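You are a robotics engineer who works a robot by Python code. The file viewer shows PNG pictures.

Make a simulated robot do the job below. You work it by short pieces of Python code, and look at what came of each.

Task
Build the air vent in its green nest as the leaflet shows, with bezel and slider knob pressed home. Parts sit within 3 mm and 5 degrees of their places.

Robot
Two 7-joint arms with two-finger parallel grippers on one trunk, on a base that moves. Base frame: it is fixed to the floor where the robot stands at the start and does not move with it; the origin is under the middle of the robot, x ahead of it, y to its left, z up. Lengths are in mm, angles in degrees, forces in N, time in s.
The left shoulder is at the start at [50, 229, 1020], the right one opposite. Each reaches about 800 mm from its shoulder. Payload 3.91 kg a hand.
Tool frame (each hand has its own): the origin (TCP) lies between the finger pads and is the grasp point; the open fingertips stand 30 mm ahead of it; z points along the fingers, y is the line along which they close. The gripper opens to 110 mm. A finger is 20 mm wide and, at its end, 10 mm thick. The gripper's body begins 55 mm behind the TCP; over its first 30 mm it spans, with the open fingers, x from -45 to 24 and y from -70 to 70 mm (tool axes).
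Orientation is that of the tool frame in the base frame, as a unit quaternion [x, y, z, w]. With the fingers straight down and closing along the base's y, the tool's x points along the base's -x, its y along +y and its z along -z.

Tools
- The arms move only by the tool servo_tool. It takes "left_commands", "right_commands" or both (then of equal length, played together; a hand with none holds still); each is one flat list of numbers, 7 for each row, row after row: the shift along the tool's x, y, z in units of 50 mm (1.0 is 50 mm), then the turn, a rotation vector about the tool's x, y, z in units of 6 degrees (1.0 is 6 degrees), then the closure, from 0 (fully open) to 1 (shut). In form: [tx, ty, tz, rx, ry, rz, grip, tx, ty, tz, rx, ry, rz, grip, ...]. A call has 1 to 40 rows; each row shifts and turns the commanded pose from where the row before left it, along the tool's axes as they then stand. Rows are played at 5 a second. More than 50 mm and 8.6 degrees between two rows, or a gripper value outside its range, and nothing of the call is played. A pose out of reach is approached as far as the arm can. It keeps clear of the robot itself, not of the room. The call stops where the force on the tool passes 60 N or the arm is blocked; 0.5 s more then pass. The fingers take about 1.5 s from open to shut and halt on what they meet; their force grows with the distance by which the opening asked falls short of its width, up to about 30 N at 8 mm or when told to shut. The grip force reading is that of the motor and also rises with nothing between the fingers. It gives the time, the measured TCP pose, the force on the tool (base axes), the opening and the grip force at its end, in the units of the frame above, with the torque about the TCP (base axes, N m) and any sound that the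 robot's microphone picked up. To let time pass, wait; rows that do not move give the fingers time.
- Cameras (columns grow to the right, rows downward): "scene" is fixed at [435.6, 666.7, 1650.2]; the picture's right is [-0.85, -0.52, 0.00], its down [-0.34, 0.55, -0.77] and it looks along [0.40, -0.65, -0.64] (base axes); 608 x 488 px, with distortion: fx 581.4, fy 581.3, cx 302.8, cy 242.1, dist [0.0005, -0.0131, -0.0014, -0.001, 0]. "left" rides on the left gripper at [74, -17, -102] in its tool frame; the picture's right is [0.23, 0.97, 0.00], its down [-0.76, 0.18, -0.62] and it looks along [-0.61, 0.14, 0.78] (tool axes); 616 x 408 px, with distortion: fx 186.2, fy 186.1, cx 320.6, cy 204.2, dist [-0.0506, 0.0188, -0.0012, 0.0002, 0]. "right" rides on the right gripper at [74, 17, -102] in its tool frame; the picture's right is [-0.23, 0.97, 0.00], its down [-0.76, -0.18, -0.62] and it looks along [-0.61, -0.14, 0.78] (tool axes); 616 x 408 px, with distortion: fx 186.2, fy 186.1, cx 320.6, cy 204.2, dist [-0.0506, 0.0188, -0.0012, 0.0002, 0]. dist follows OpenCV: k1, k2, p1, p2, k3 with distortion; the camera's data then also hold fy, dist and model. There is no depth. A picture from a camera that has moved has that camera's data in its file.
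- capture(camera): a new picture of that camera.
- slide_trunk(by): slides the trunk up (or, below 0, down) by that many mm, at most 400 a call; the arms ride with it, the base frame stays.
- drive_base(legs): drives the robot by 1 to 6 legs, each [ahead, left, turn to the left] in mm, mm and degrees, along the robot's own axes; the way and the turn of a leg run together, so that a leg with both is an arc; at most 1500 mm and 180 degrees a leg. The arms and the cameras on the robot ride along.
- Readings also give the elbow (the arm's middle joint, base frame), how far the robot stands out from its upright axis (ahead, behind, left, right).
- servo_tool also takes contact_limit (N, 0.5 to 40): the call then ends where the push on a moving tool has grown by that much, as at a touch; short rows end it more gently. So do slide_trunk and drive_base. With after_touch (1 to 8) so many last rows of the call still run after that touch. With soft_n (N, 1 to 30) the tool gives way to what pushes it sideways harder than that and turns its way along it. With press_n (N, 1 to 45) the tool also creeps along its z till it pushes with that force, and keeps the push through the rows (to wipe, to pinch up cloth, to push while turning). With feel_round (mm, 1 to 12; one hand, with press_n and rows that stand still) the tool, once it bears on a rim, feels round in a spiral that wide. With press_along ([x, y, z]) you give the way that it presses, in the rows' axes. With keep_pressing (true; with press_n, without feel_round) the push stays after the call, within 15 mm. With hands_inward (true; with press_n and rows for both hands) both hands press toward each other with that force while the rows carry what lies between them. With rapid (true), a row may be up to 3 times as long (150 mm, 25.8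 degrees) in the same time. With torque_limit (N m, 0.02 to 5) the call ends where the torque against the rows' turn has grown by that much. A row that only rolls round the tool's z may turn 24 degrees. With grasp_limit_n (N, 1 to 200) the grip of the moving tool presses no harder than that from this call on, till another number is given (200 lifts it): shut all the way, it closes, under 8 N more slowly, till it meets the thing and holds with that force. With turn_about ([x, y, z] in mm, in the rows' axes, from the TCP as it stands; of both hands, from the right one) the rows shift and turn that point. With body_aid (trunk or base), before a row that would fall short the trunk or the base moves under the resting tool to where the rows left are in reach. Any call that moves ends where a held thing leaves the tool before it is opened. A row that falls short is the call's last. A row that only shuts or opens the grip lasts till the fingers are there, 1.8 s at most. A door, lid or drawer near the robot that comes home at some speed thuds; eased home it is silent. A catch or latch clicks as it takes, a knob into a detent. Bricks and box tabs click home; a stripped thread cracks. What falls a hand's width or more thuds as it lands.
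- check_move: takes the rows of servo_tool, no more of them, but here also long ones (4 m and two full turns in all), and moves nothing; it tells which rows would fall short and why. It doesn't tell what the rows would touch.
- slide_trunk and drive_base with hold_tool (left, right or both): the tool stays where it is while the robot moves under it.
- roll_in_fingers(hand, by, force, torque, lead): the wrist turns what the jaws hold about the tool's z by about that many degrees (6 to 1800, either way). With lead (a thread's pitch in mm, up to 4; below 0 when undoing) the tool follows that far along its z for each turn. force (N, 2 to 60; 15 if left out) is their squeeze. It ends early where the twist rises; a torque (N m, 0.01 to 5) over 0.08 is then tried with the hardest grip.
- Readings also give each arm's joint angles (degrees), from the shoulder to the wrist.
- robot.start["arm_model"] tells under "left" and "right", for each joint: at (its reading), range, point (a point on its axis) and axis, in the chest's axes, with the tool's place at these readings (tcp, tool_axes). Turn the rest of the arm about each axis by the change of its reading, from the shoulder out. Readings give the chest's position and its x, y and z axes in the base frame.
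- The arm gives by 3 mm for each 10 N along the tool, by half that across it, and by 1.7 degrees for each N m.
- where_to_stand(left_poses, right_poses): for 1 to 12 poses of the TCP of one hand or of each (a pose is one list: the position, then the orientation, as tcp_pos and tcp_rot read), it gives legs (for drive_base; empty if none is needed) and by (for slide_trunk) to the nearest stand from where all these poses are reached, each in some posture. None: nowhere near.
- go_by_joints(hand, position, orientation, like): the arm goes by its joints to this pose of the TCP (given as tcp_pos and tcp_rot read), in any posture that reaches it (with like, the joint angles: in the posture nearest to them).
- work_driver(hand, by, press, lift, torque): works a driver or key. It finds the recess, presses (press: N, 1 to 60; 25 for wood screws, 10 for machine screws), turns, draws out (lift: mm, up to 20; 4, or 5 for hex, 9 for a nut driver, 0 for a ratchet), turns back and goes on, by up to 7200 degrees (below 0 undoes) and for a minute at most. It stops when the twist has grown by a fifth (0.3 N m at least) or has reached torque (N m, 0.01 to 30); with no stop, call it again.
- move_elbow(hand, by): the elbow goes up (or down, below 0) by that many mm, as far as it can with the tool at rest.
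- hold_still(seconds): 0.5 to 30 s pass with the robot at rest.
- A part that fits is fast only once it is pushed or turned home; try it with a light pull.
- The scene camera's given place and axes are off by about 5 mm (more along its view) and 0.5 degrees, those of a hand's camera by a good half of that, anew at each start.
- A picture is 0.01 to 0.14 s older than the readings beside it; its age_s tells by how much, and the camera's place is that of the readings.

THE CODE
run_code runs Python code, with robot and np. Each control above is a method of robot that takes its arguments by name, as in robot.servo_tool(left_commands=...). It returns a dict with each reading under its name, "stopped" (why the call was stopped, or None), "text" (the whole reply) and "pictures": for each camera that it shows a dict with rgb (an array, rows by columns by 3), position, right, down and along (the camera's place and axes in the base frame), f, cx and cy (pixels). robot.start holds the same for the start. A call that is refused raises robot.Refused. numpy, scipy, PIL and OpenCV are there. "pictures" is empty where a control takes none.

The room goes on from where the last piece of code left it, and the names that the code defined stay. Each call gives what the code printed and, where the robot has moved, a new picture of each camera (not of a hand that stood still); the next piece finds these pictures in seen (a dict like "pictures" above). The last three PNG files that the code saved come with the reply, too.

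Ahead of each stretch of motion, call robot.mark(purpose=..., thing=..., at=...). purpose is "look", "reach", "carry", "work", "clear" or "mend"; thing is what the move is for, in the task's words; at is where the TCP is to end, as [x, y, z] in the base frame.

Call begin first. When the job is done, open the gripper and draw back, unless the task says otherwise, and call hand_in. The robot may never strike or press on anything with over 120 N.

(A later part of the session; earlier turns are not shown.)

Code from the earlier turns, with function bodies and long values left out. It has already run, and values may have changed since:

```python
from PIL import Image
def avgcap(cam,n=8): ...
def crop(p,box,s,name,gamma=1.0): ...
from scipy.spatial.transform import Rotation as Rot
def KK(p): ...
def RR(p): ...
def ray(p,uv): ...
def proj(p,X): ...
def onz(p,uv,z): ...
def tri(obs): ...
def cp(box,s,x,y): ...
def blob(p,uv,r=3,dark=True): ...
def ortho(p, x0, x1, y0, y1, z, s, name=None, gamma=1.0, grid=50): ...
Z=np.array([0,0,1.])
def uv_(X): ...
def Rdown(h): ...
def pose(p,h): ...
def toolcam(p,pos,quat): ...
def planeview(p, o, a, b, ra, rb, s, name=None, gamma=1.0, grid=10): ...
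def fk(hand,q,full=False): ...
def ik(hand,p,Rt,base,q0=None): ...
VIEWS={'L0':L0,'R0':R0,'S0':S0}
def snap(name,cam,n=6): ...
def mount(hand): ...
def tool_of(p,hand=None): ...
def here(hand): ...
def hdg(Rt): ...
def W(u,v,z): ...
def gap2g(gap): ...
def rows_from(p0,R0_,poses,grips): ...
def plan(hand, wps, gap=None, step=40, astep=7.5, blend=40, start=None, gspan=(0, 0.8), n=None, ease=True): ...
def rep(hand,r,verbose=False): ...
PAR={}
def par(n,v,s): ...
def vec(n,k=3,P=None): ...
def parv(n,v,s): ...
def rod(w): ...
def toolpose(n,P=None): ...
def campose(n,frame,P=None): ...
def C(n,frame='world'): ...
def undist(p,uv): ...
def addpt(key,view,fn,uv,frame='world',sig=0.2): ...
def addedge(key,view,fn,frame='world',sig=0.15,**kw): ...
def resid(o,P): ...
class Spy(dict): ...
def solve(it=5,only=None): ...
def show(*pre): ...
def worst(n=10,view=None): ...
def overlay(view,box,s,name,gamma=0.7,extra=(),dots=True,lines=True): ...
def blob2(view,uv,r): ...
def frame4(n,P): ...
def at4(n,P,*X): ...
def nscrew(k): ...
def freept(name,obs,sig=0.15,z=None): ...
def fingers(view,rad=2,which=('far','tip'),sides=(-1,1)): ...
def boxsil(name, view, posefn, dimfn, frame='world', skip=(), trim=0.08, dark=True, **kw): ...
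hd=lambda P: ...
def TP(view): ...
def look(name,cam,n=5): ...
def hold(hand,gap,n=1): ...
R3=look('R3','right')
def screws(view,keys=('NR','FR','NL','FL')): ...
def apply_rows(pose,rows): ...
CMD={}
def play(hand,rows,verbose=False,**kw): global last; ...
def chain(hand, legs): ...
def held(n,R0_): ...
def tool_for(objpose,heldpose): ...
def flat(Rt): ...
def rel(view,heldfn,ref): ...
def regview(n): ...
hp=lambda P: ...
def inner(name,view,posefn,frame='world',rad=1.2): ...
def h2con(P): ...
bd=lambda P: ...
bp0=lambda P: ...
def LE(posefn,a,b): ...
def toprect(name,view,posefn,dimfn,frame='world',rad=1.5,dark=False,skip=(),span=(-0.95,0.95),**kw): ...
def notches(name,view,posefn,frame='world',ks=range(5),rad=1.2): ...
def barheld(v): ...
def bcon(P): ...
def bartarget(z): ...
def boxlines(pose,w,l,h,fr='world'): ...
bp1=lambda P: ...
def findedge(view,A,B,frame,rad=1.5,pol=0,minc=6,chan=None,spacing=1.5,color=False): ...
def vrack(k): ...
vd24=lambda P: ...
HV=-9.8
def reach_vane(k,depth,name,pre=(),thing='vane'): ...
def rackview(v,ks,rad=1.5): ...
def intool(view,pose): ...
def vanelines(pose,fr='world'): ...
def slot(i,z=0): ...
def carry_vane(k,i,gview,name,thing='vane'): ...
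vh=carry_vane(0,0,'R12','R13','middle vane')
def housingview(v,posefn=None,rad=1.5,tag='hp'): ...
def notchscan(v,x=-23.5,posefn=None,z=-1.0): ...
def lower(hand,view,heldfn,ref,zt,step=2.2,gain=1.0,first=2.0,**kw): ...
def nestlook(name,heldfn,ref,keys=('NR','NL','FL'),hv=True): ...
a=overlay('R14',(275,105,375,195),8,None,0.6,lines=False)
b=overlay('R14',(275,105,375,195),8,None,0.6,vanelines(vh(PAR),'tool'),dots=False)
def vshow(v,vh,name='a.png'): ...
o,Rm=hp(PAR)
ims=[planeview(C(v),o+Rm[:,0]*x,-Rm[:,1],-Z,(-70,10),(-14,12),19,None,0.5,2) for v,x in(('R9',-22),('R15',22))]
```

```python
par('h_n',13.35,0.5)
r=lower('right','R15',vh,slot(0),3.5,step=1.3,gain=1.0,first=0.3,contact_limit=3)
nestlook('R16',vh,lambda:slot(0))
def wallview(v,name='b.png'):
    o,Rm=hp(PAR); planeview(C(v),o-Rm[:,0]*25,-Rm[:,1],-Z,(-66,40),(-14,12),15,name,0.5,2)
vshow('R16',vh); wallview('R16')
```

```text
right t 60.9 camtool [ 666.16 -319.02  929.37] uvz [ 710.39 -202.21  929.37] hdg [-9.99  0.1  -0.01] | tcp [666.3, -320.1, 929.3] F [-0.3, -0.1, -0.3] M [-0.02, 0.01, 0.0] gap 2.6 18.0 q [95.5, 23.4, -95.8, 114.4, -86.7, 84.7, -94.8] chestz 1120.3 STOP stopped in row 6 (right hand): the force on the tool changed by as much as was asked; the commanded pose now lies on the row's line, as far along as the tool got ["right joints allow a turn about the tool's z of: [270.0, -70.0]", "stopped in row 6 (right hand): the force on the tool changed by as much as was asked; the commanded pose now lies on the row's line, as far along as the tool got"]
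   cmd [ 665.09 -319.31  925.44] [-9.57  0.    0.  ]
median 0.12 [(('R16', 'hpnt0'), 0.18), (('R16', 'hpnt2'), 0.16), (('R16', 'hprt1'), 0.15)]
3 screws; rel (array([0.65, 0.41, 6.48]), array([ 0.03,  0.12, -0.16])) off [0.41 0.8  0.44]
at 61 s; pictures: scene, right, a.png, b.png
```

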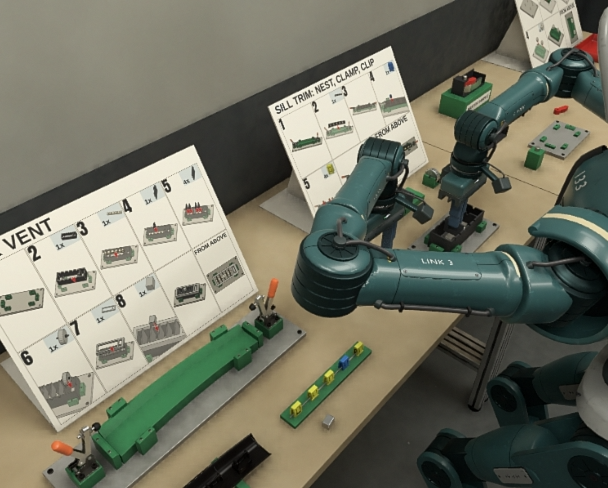

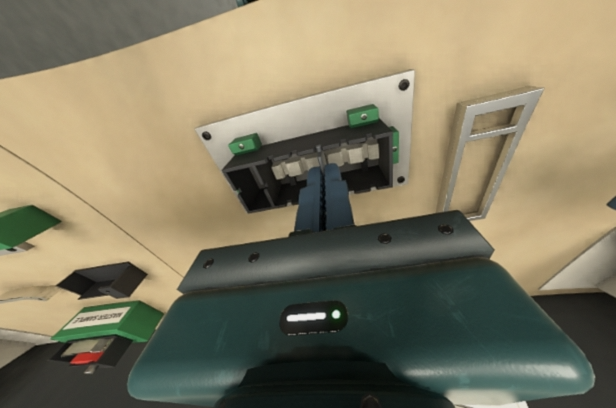

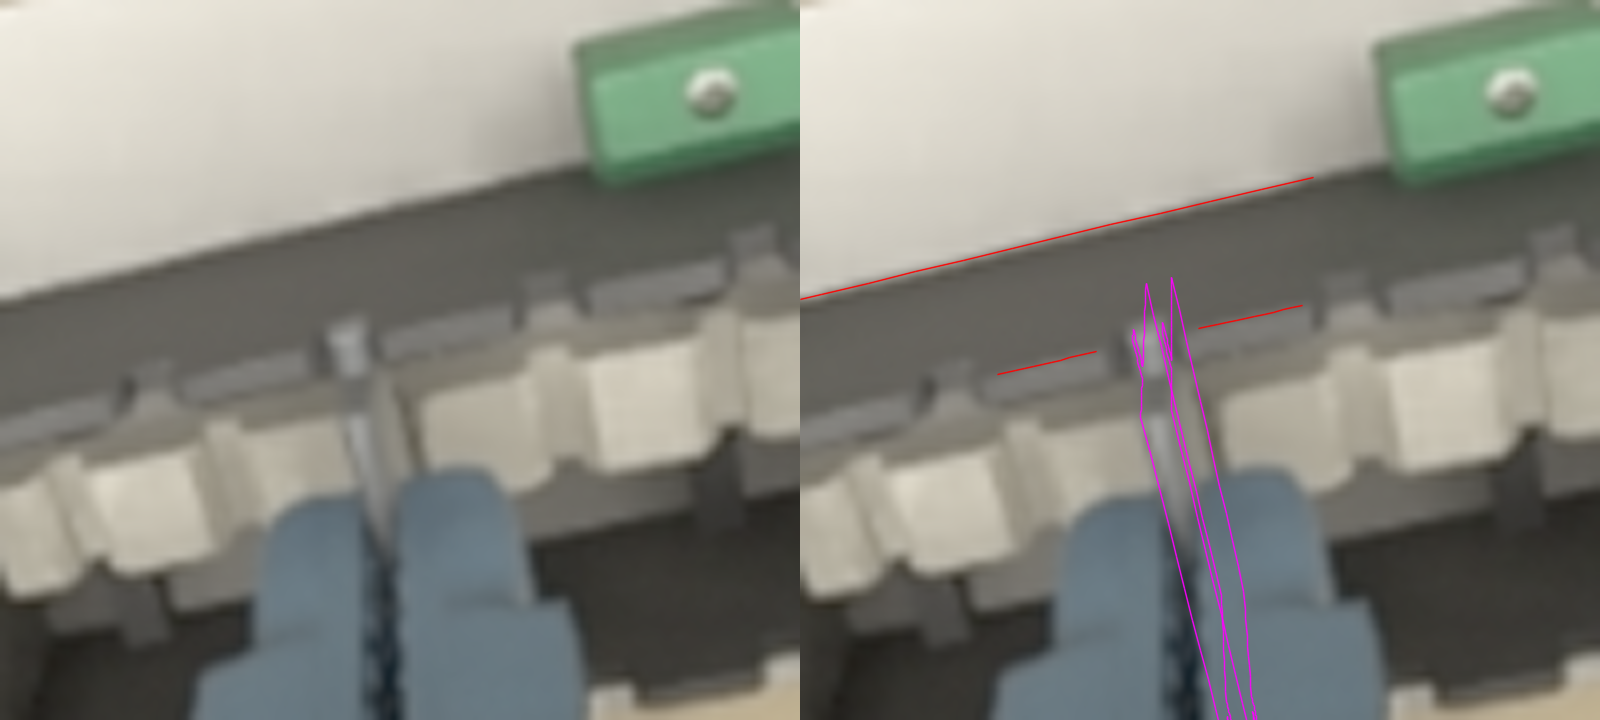

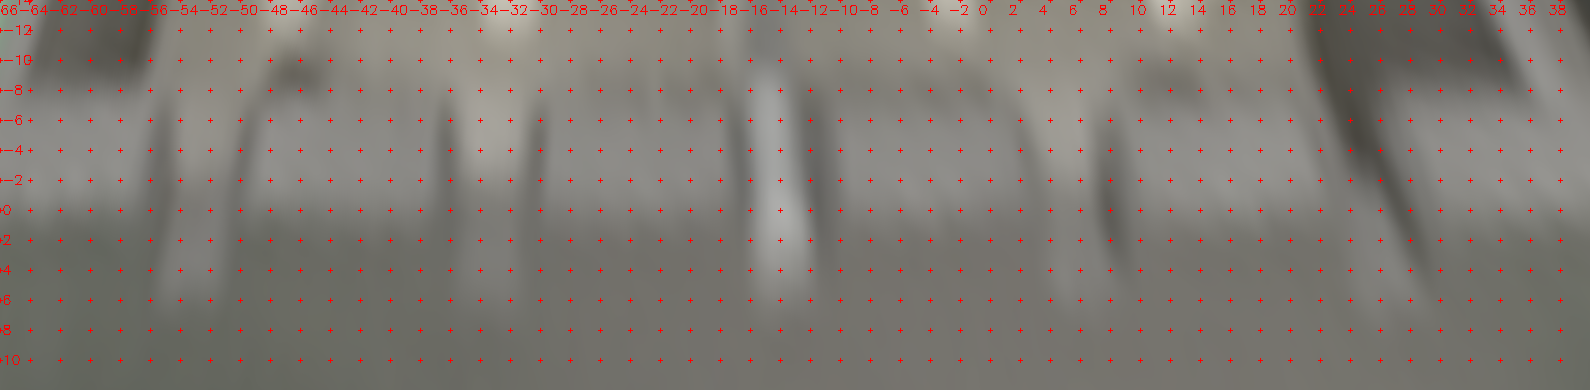

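```python
def release_and_reach(k,name,rise=8,relname=None,thing='vane',depth=5):
    p0,Rc=CMD['right']
    robot.mark(purpose='clear',thing=thing,at=list(map(float,p0+Z*rise)))
    r=play('right',hold('right',9.5))
    if relname: look(relname,'right',3)
    r=play('right',chain('right',[([(p0+Z*rise,Rc)],dict(step=5,ease=False))]))
    if k is not None:
        reach_vane(k,depth,name,pre=[(p0+Z*42,HV)])
        print(screws(name,('FR','FL'))); solve(2,only=(f'vt_{name}_',f'vr_{name}_'))
        rackview(name,range(k+1,5)); solve(3); worst(3,view=name)
        print('in tool',intool(name,vrack(k)(PAR)),'off',uv_(TP(name)[0]-CMD['right'][0]))
        overlay(name,(200,0,560,230),4,'a.png',0.6,vanelines(vrack(k)(PAR)))
OFFR=np.array([-0.4,0,0.5])
release_and_reach(1,'R18',rise=16,relname='R17',thing='middle vane')
S6=look('S6','scene'); crop(S6,(405,190,505,280),12,'b.png',0.5)
crop(VIEWS['R17'],(235,100,405,220),8,'c.png',0.6)
```

```text
right t 61.6 camtool [ 665.36 -317.89  929.31] uvz [ 709.41 -201.24  929.31] hdg [-9.63  0.15 -0.02] | tcp [666.3, -320.1, 929.3] F [0.9, -0.1, -0.6] M [-0.01, 0.03, -0.01] gap 8.9 0.2 q [95.5, 23.4, -95.8, 114.4, -86.8, 84.7, -95.1] chestz 1120.3 STOP None ["right joints allow a turn about the tool's z of: [270.0, -70.0]"]
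   cmd [ 665.09 -319.31  929.03] [-9.57  0.    0.  ]
right t 62.9 camtool [ 665.83 -318.32  945.34] uvz [ 709.95 -201.58  945.34] hdg [-9.68  0.17  0.11] | tcp [665.1, -319.5, 945.5] F [-0.2, -0.2, 0.5] M [-0.03, 0.0, -0.01] gap 8.9 0.1 q [97.0, 23.6, -94.2, 114.5, -84.7, 86.1, -95.3] chestz 1120.3 STOP None ["right joints allow a turn about the tool's z of: [270.0, -70.0]"]
   cmd [ 665.09 -319.31  945.03] [-9.57  0.    0.  ]
right t 65.7 camtool [ 805.65 -390.44  914.27] uvz [ 859.92 -249.12  914.27] hdg [-10.11   0.09   0.06] | tcp [807.0, -390.7, 915.9] F [-0.1, -0.3, -0.2] M [0.0, -0.01, 0.02] gap 20.9 0.1 q [91.5, 20.3, -94.9, 80.9, -87.8, 85.8, -124.9] chestz 1120.3 STOP None ["right joints allow a turn about the tool's z of: [300.0, -40.0]"]
   cmd [ 805.62 -390.89  914.85] [-9.8  0.   0. ]
[('FR', array([0.4, 0.3]))]
median 0.27 [(('R18', 'v2+-0'), 0.65), (('R18', 'v2-+0'), 0.44), (('R18', 'v20++'), 0.38)]
in tool [ 0.74 -0.25 25.39] off [0.41 0.16 0.75]
at 66 s; pictures: scene, right, a.png, b.png, c.png
```

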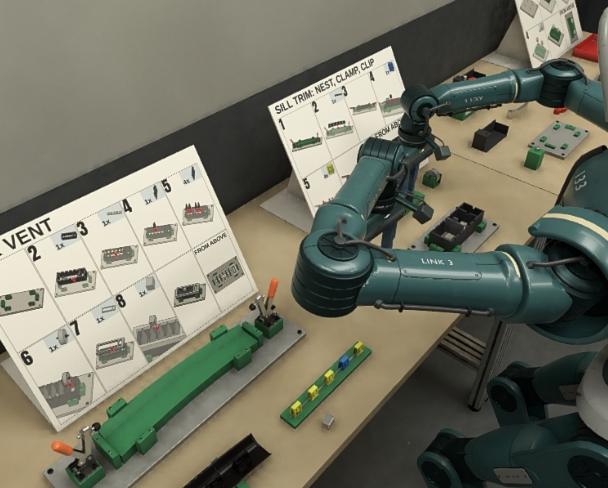

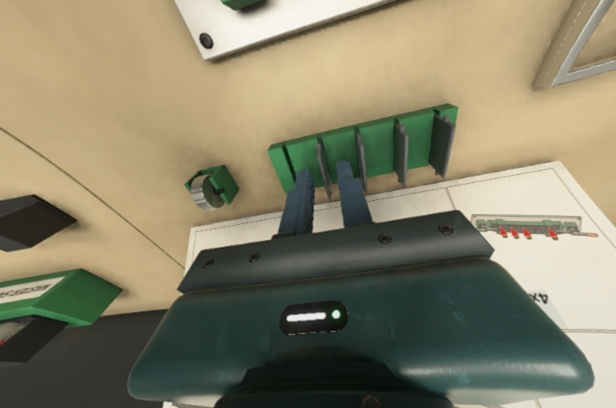

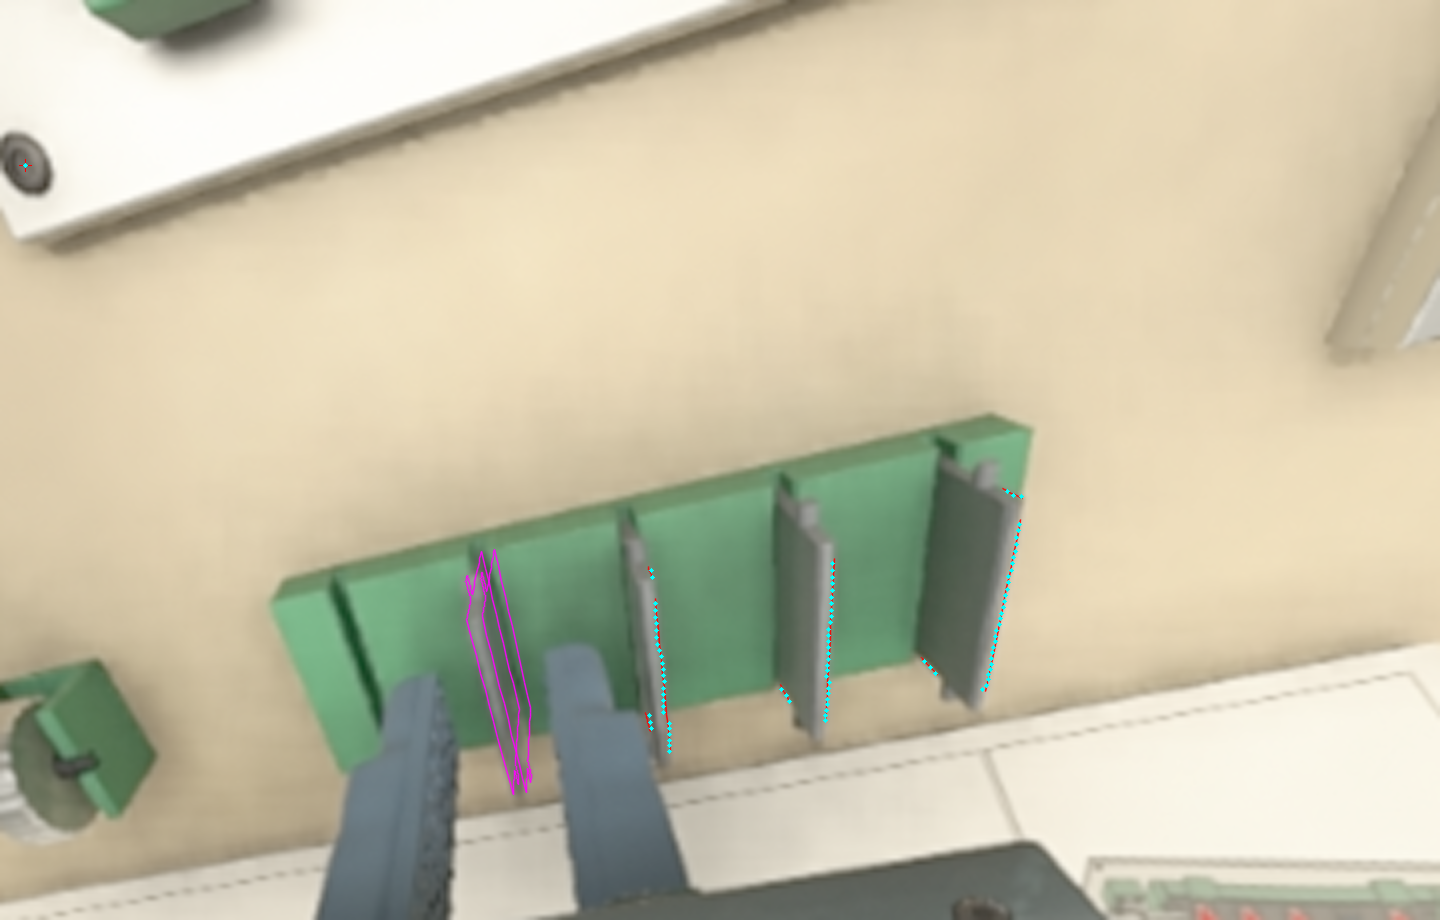

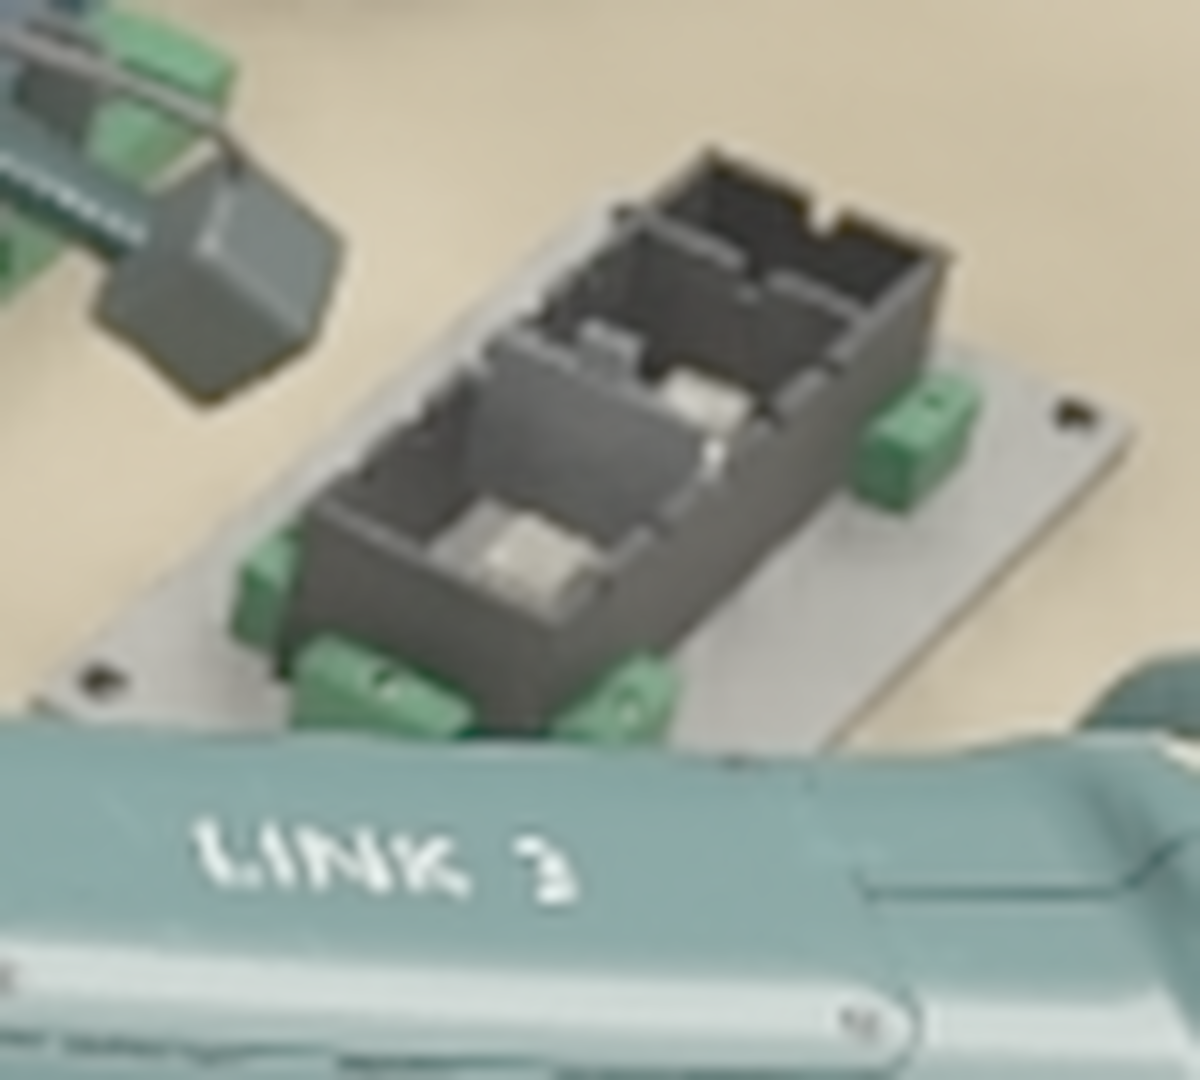

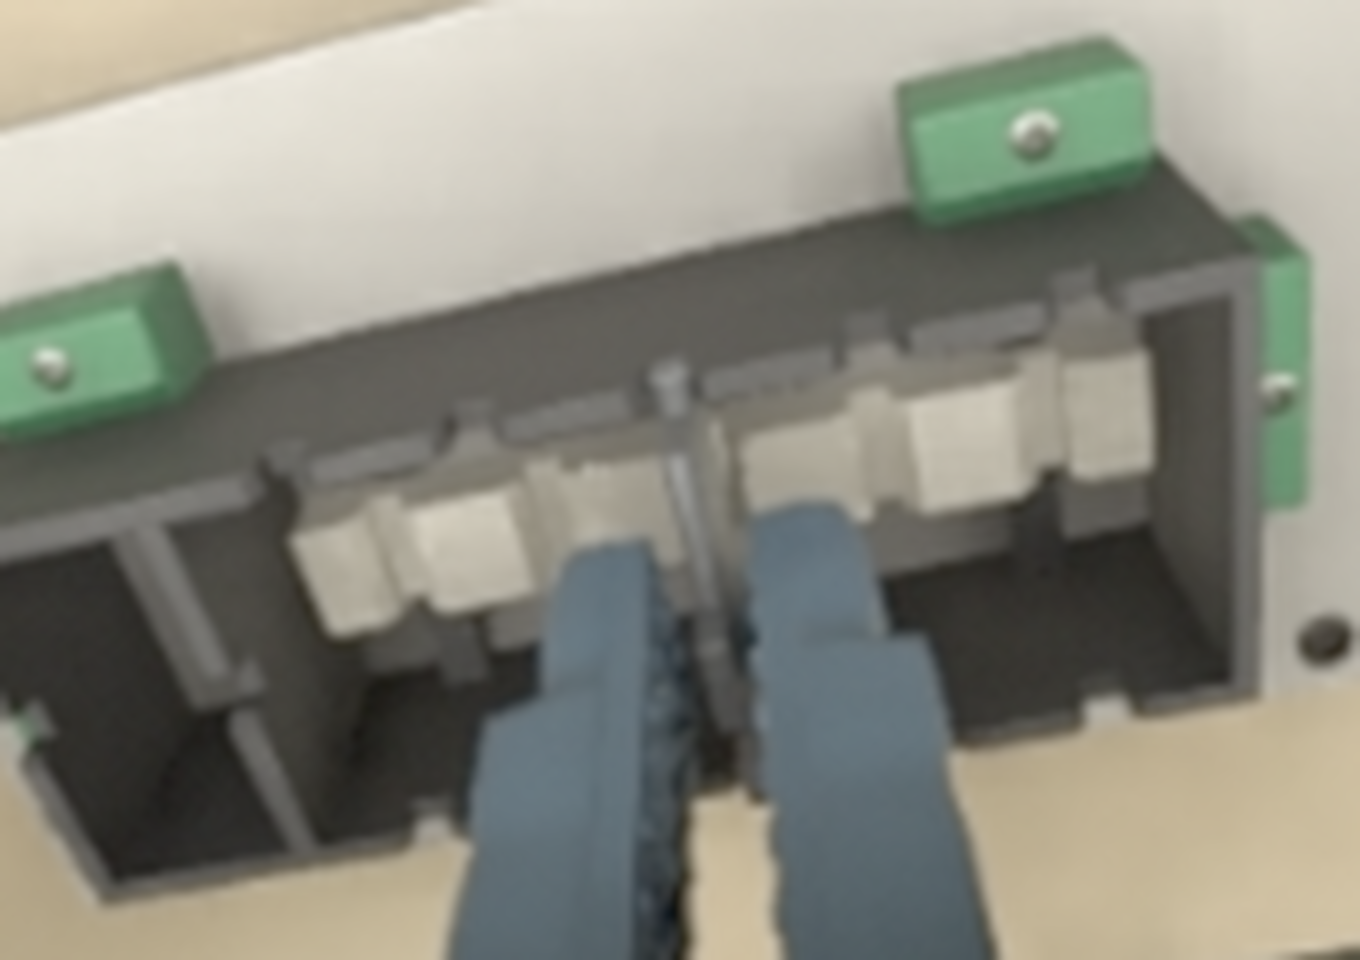

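```python
def grip_carry(k,i,n1,n2):
    r=play('right',hold('right',0),grasp_limit_n=20)
    look(n1,'right'); screws(n1,('FR','FL')); solve(2,only=(f'vt_{n1}_',f'vr_{n1}_')); rackview(n1,range(k+1,5)); solve(2)
    print('in tool',intool(n1,vrack(k)(PAR)))
    assert 1.8<r['right_finger_gap']<3.6
    vh=carry_vane(k,i,n1,n2)
    nestlook(n2,vh,lambda:slot(i))
    a=overlay(n1,(295,125,355,185),12,None,0.6,vanelines(vh(PAR),'tool'),lines=False); b=overlay(n2,(295,125,355,185),12,None,0.6,vanelines(vh(PAR),'tool'),lines=False)
    c=overlay(n1,(295,125,355,185),12,None,0.6,lines=False); d=overlay(n2,(295,125,355,185),12,None,0.6,lines=False)
    Image.fromarray(np.vstack([np.hstack([a,b]),np.hstack([c,d])])).save('a.png')
    o,Rm=hp(PAR)
    a=planeview(C(n2),o,-Rm[:,1],-Rm[:,0],(-78,78),(-35,35),10,None,0.5,5)
    b=planeview(C(n2),o-Z*24.6,-Rm[:,1],-Rm[:,0],(-78,78),(-25,25),10,None,0.7,5)
    Image.fromarray(np.vstack([a,b])).save('b.png')
    return vh
OFFN=W(-0.4,0.2,1.0); HOFF=0.0
vh=grip_carry(1,-2,'R19','R20')
```

```text
right t 67.0 camtool [ 805.58 -390.4   914.17] uvz [ 859.84 -249.09  914.17] hdg [-10.1    0.08   0.08] | tcp [806.9, -390.6, 915.8] F [0.2, -0.4, 0.2] M [-0.02, -0.02, 0.0] gap 2.2 30.2 q [91.5, 20.4, -94.9, 80.9, -87.8, 85.8, -124.9] chestz 1120.3 STOP None ["right joints allow a turn about the tool's z of: [300.0, -40.0]"]
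   cmd [ 805.62 -390.89  914.85] [-9.8  0.   0. ]
in tool [ 0.49 -0.34 25.45]
right t 70.0 camtool [ 658.46 -359.19  963.06] uvz [ 709.57 -243.11  963.06] hdg [-10.07  -0.07   0.1 ] | tcp [659.7, -359.8, 962.5] F [-0.4, 0.6, 0.2] M [-0.01, 0.02, 0.01] gap 2.2 17.6 q [98.7, 31.5, -92.9, 117.8, -82.5, 88.0, -99.3] chestz 1120.0 STOP None ["right joints allow a turn about the tool's z of: [300.0, -70.0]"]
   cmd [ 659.65 -358.7   962.94] [-9.79  0.    0.  ]
median 0.11 [(('R20', 'hplt'), 0.58), (('R20', 'hpni'), 0.26), (('R20', 'hprt1'), 0.23)]
2 screws; rel (array([ 0.1 , -0.65, 38.92]), array([ 0.07, -0.01, -0.25])) off [-0.35 -0.51 -0.05]
at 70 s; pictures: scene, right, a.png, b.png
```

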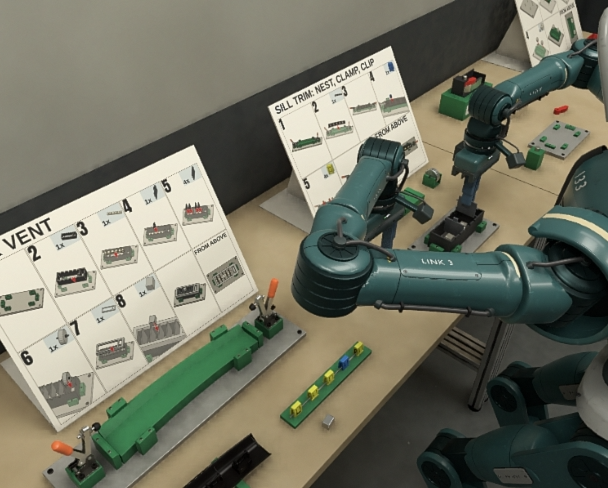

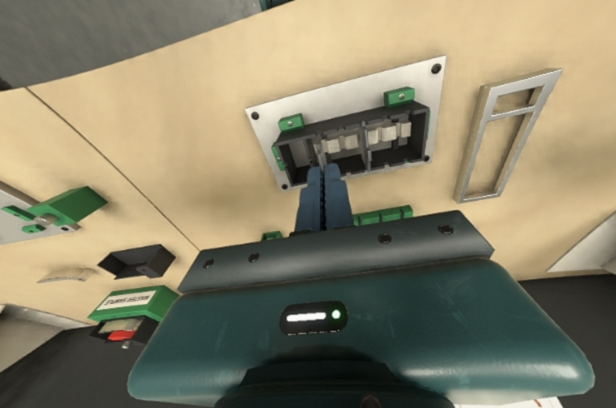

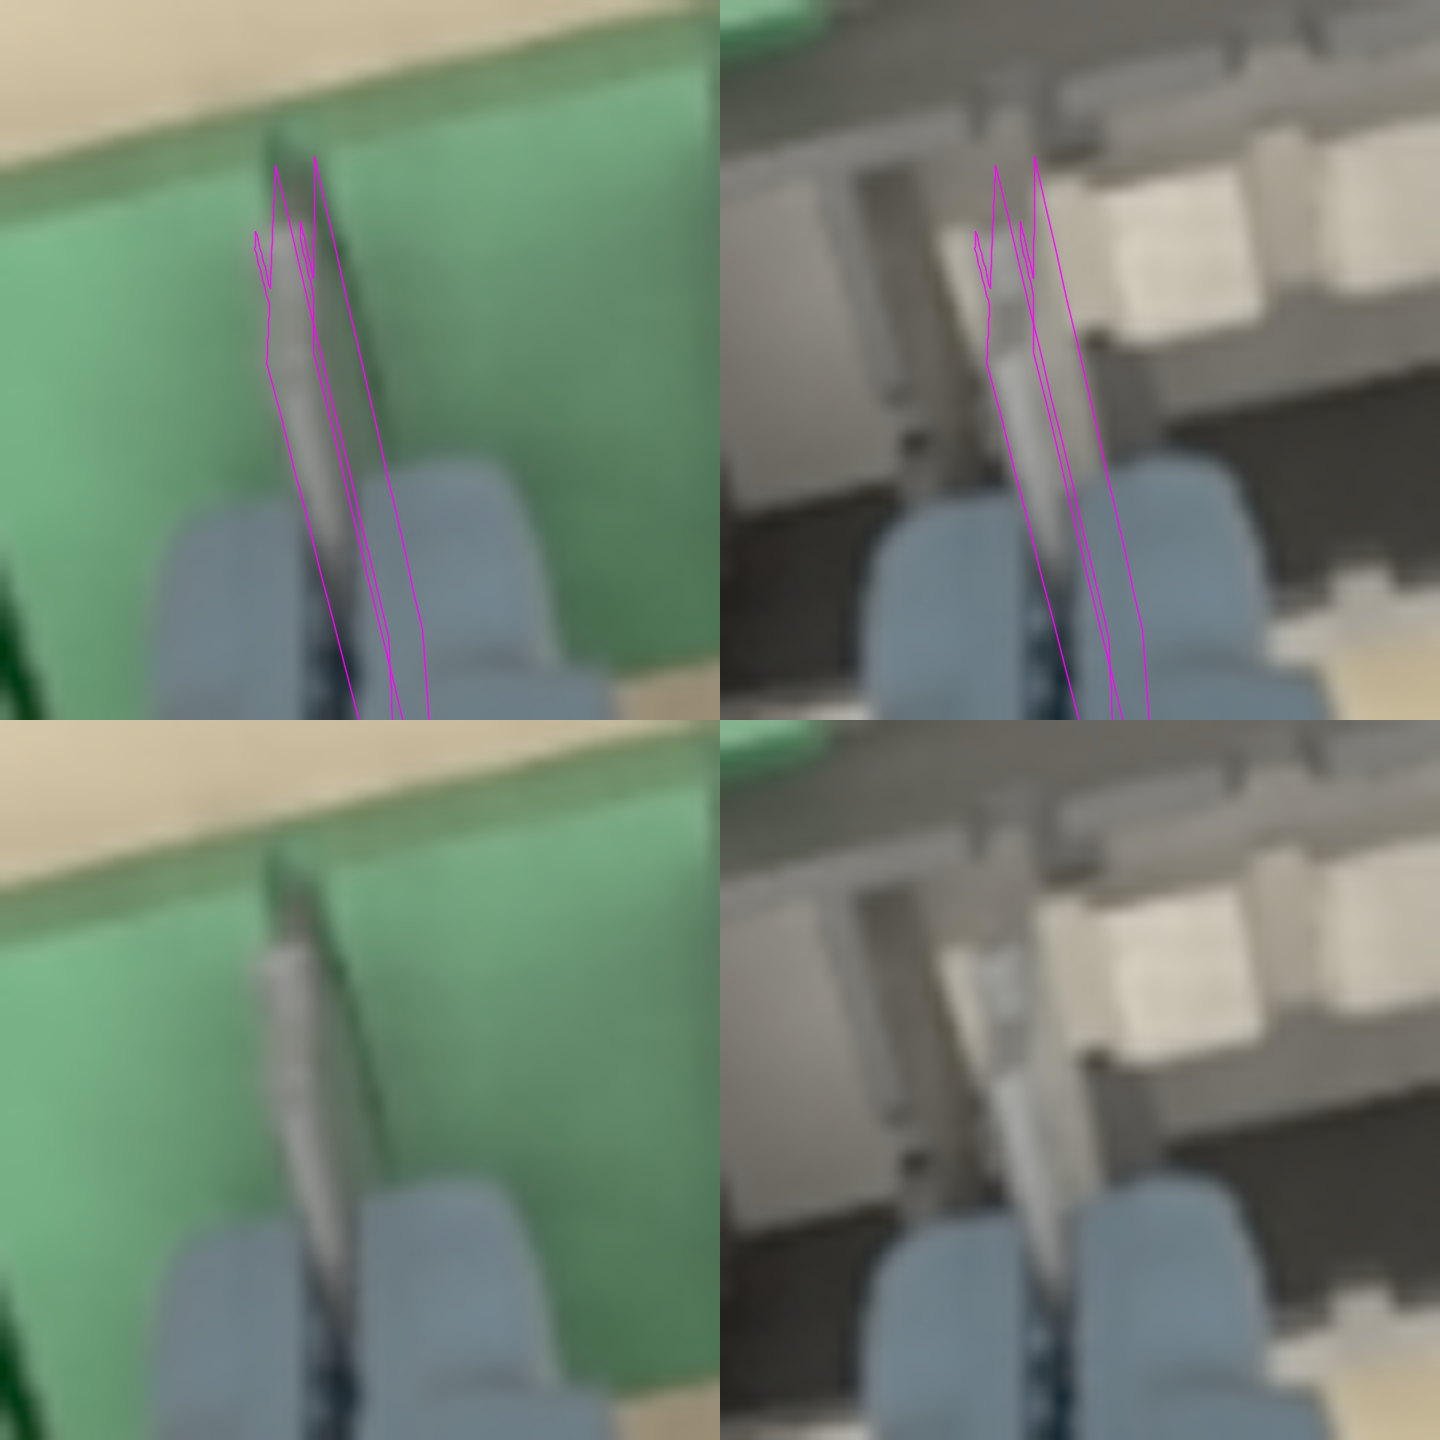

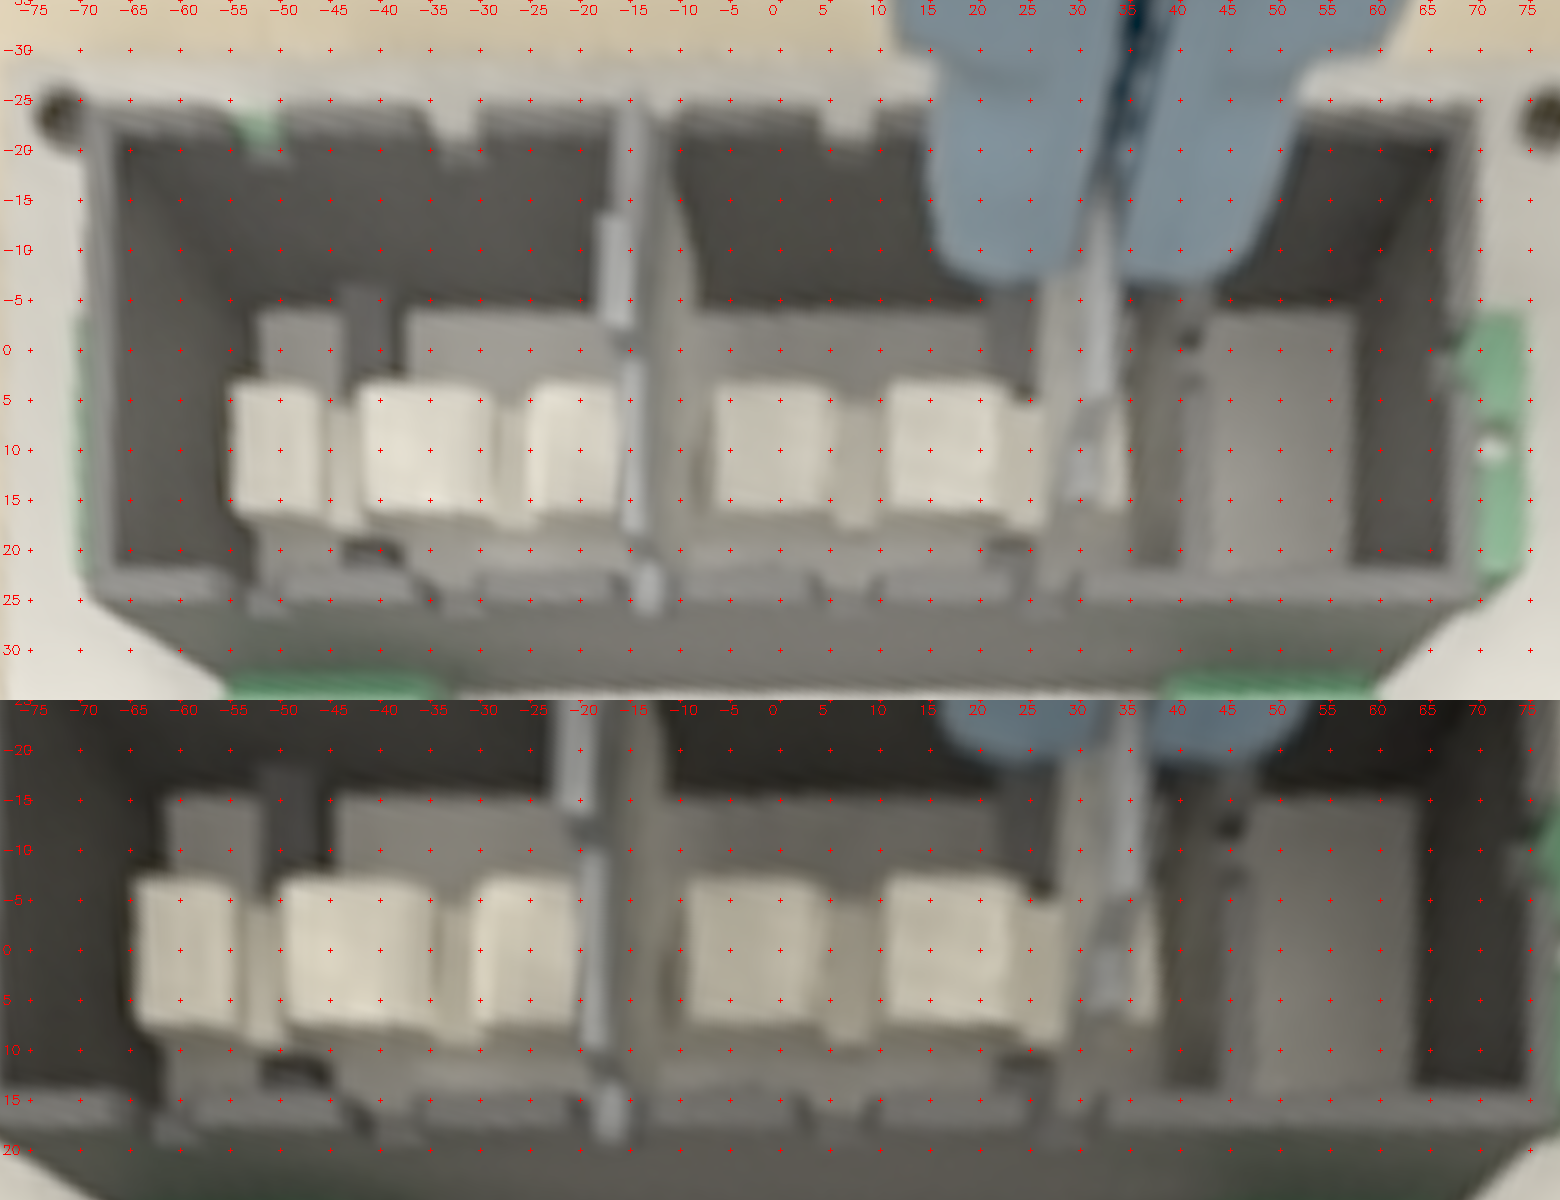

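```python
r=lower('right','R20',vh,slot(-2),14.5,gain=0.6,step=2.4,contact_limit=2.5)
nestlook('R21',vh,lambda:slot(-2))
vshow('R21',vh); wallview('R21')
```

```text
right t 72.5 camtool [ 659.37 -357.89  939.  ] uvz [ 710.24 -241.68  939.  ] hdg [-9.62  0.12  0.15] | tcp [660.0, -358.2, 938.9] F [0.1, -0.2, -0.7] M [0.01, 0.0, 0.0] gap 2.2 18.5 q [96.2, 31.3, -94.7, 118.0, -85.9, 86.1, -99.5] chestz 1120.0 STOP None ["right joints allow a turn about the tool's z of: [270.0, -70.0]"]
   cmd [ 659.66 -358.3   938.52] [-9.65  0.    0.  ]
median 0.12 [(('R21', 'hprt1'), 0.36), (('R21', 'hpft2'), 0.32), (('R21', 'hplt'), 0.18)]
2 screws; rel (array([ 0.44,  0.16, 15.61]), array([0.04, 0.14, 0.28])) off [ 0.14 -0.1   0.9 ]
at 73 s; pictures: scene, right, a.png, b.png
```

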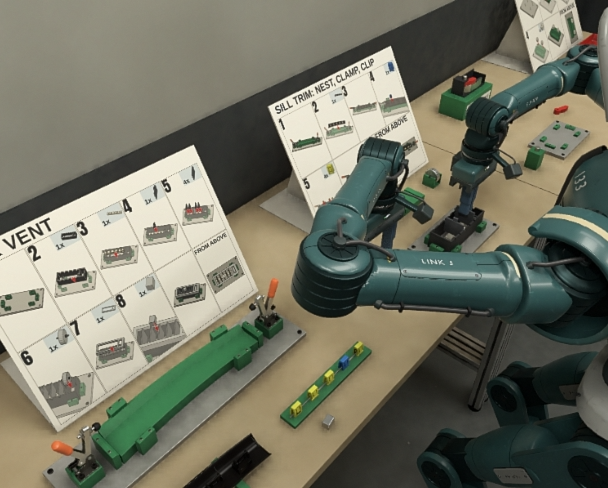

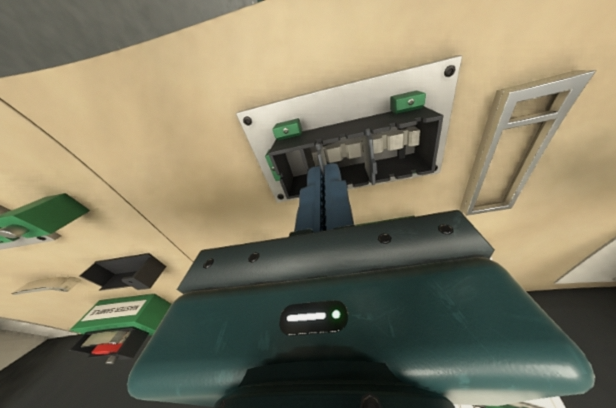

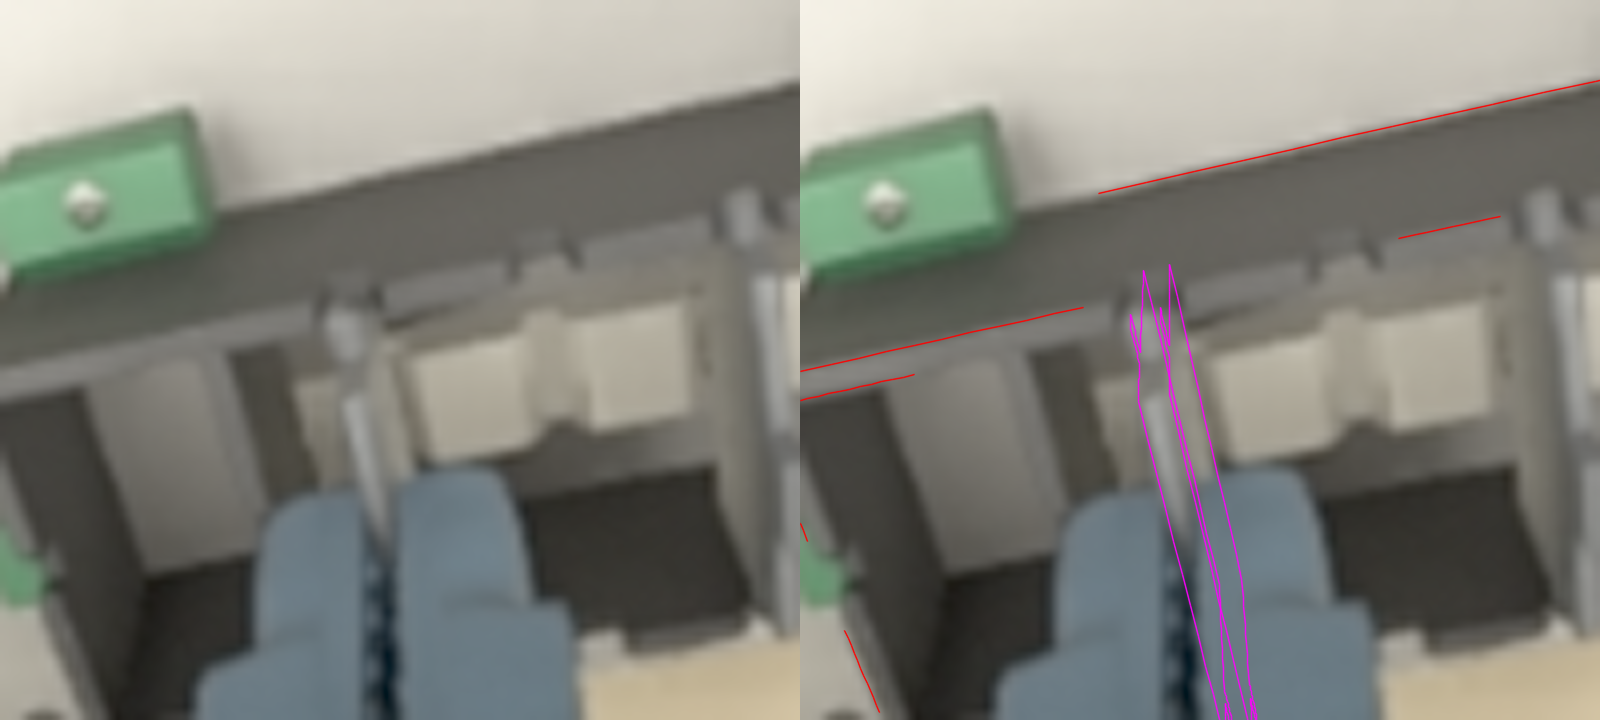

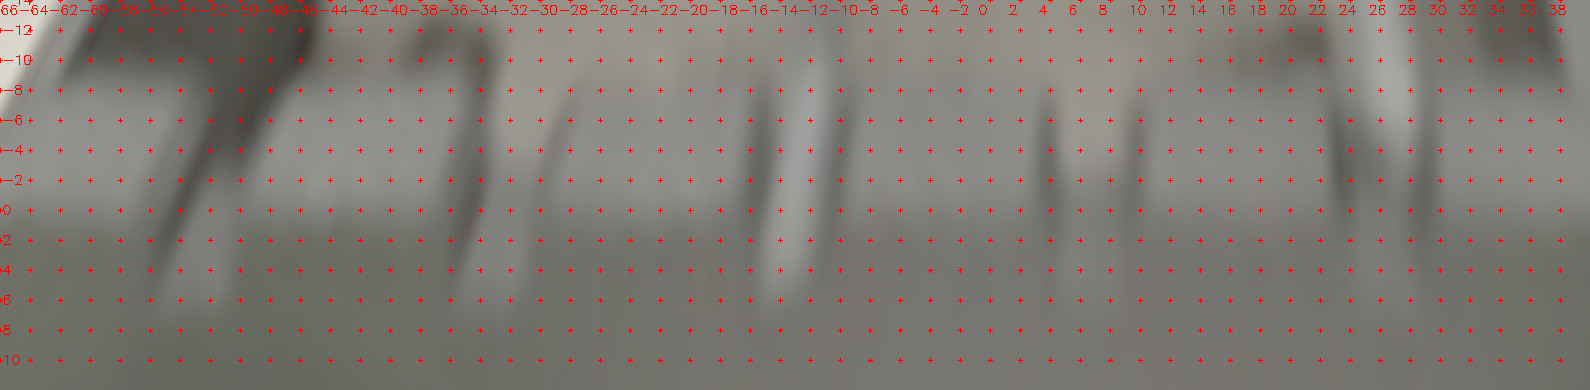

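```python
def lower(hand,view,heldfn,ref,zt,step=2.2,gain=1.0,first=2.0,yaw=0.45,**kw):
    e,er=rel(view,heldfn,ref); p0,Rc=CMD[hand]; d=-gain*ref[1]@np.r_[e[:2],0]; dz=e[2]-zt
    Rn=Rot.from_euler('z',-er[2]*gain,degrees=True)*Rc if abs(er[2])>yaw else Rc
    rows=chain(hand,[([(p0+d-Z*first,Rn)],dict(n=1)),([(p0+d-Z*dz,Rn)],dict(step=step,ease=False))])
    r=play(hand,rows,**kw)
    if r['stopped']:
        zz=(here(hand)[0][2]+r[hand+'_tcp_pos'][2])/2; CMD[hand]=(np.r_[CMD[hand][0][:2],zz-0.3],CMD[hand][1])
    return r
r=lower('right','R21',vh,slot(-2),2.5,step=1.5,gain=0.5,first=1.5,contact_limit=3.5)
nestlook('R22',vh,lambda:slot(-2)); vshow('R22',vh,'c.png'); wallview('R22')
e,_=rel('R22',vh,slot(-2))
if r['stopped'] and 5<e[2]<7.4:
    release_and_reach(2,'R23')
```

```text
right t 74.8 camtool [ 658.78 -358.08  930.4 ] uvz [ 709.69 -241.97  930.4 ] hdg [-9.67 -0.02  0.1 ] | tcp [660.2, -359.2, 929.7] F [-0.5, -0.8, 0.4] M [-0.01, 0.01, 0.02] gap 2.2 18.1 q [95.2, 31.2, -95.4, 118.1, -87.3, 85.4, -99.2] chestz 1120.0 STOP stopped in row 9 (right hand): the force on the tool changed by as much as was asked; the commanded pose now lies on the row's line, as far along as the tool got ["right joints allow a turn about the tool's z of: [270.0, -70.0]", "stopped in row 9 (right hand): the force on the tool changed by as much as was asked; the commanded pose now lies on the row's line, as far along as the tool got"]
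   cmd [ 659.43 -358.34  925.41] [-9.65  0.    0.  ]
median 0.13 [(('R22', 'hplt'), 0.4), (('R22', 'hprt1'), 0.23), (('R22', 'hpft1'), 0.17)]
2 screws; rel (array([-0.02,  0.31,  6.48]), array([0.04, 0.08, 0.27])) off [-0.12  0.11  0.51]
right t 75.3 camtool [ 658.77 -358.08  930.39] uvz [ 709.68 -241.97  930.39] hdg [-9.67 -0.01  0.1 ] | tcp [660.2, -359.1, 929.6] F [-0.2, 0.0, -0.6] M [0.01, 0.01, -0.02] gap 10.0 0.0 q [95.2, 31.2, -95.5, 118.1, -87.3, 85.4, -99.2] chestz 1120.0 STOP None ["right joints allow a turn about the tool's z of: [270.0, -70.0]"]
   cmd [ 659.43 -358.34  929.75] [-9.65  0.    0.  ]
right t 76.2 camtool [ 659.63 -356.89  937.01] uvz [ 710.33 -240.65  937.01] hdg [-9.57  0.04  0.13] | tcp [659.6, -358.5, 937.5] F [0.0, -0.4, 0.0] M [-0.01, 0.01, -0.02] gap 10.0 0.1 q [95.9, 31.2, -94.7, 118.0, -86.2, 86.1, -99.3] chestz 1120.0 STOP None ["right joints allow a turn about the tool's z of: [270.0, -70.0]"]
   cmd [ 659.43 -358.34  937.75] [-9.65  0.    0.  ]
right t 79.2 camtool [ 811.73 -359.72  913.81] uvz [ 860.74 -217.81  913.81] hdg [-9.87 -0.04  0.16] | tcp [811.6, -359.8, 914.7] F [-0.3, 0.1, 0.0] M [0.02, 0.01, 0.02] gap 20.4 0.0 q [91.2, 15.7, -94.7, 78.6, -88.0, 85.8, -122.7] chestz 1120.0 STOP None ["right joints allow a turn about the tool's z of: [290.0, -50.0]"]
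   cmd [ 811.31 -359.33  914.6 ] [-9.8  0.   0. ]
[('FR', array([ 1. , -0.5]))]
median 0.15 [(('R23', 'v3+-0'), 0.82), (('R23', 'v30++'), 0.46), (('R23', 'v40++'), 0.26)]
in tool [-0.02 -0.   23.96] off [-0.4  -0.11 -0.45]
at 79 s; pictures: scene, right, c.png, b.png, a.png
```

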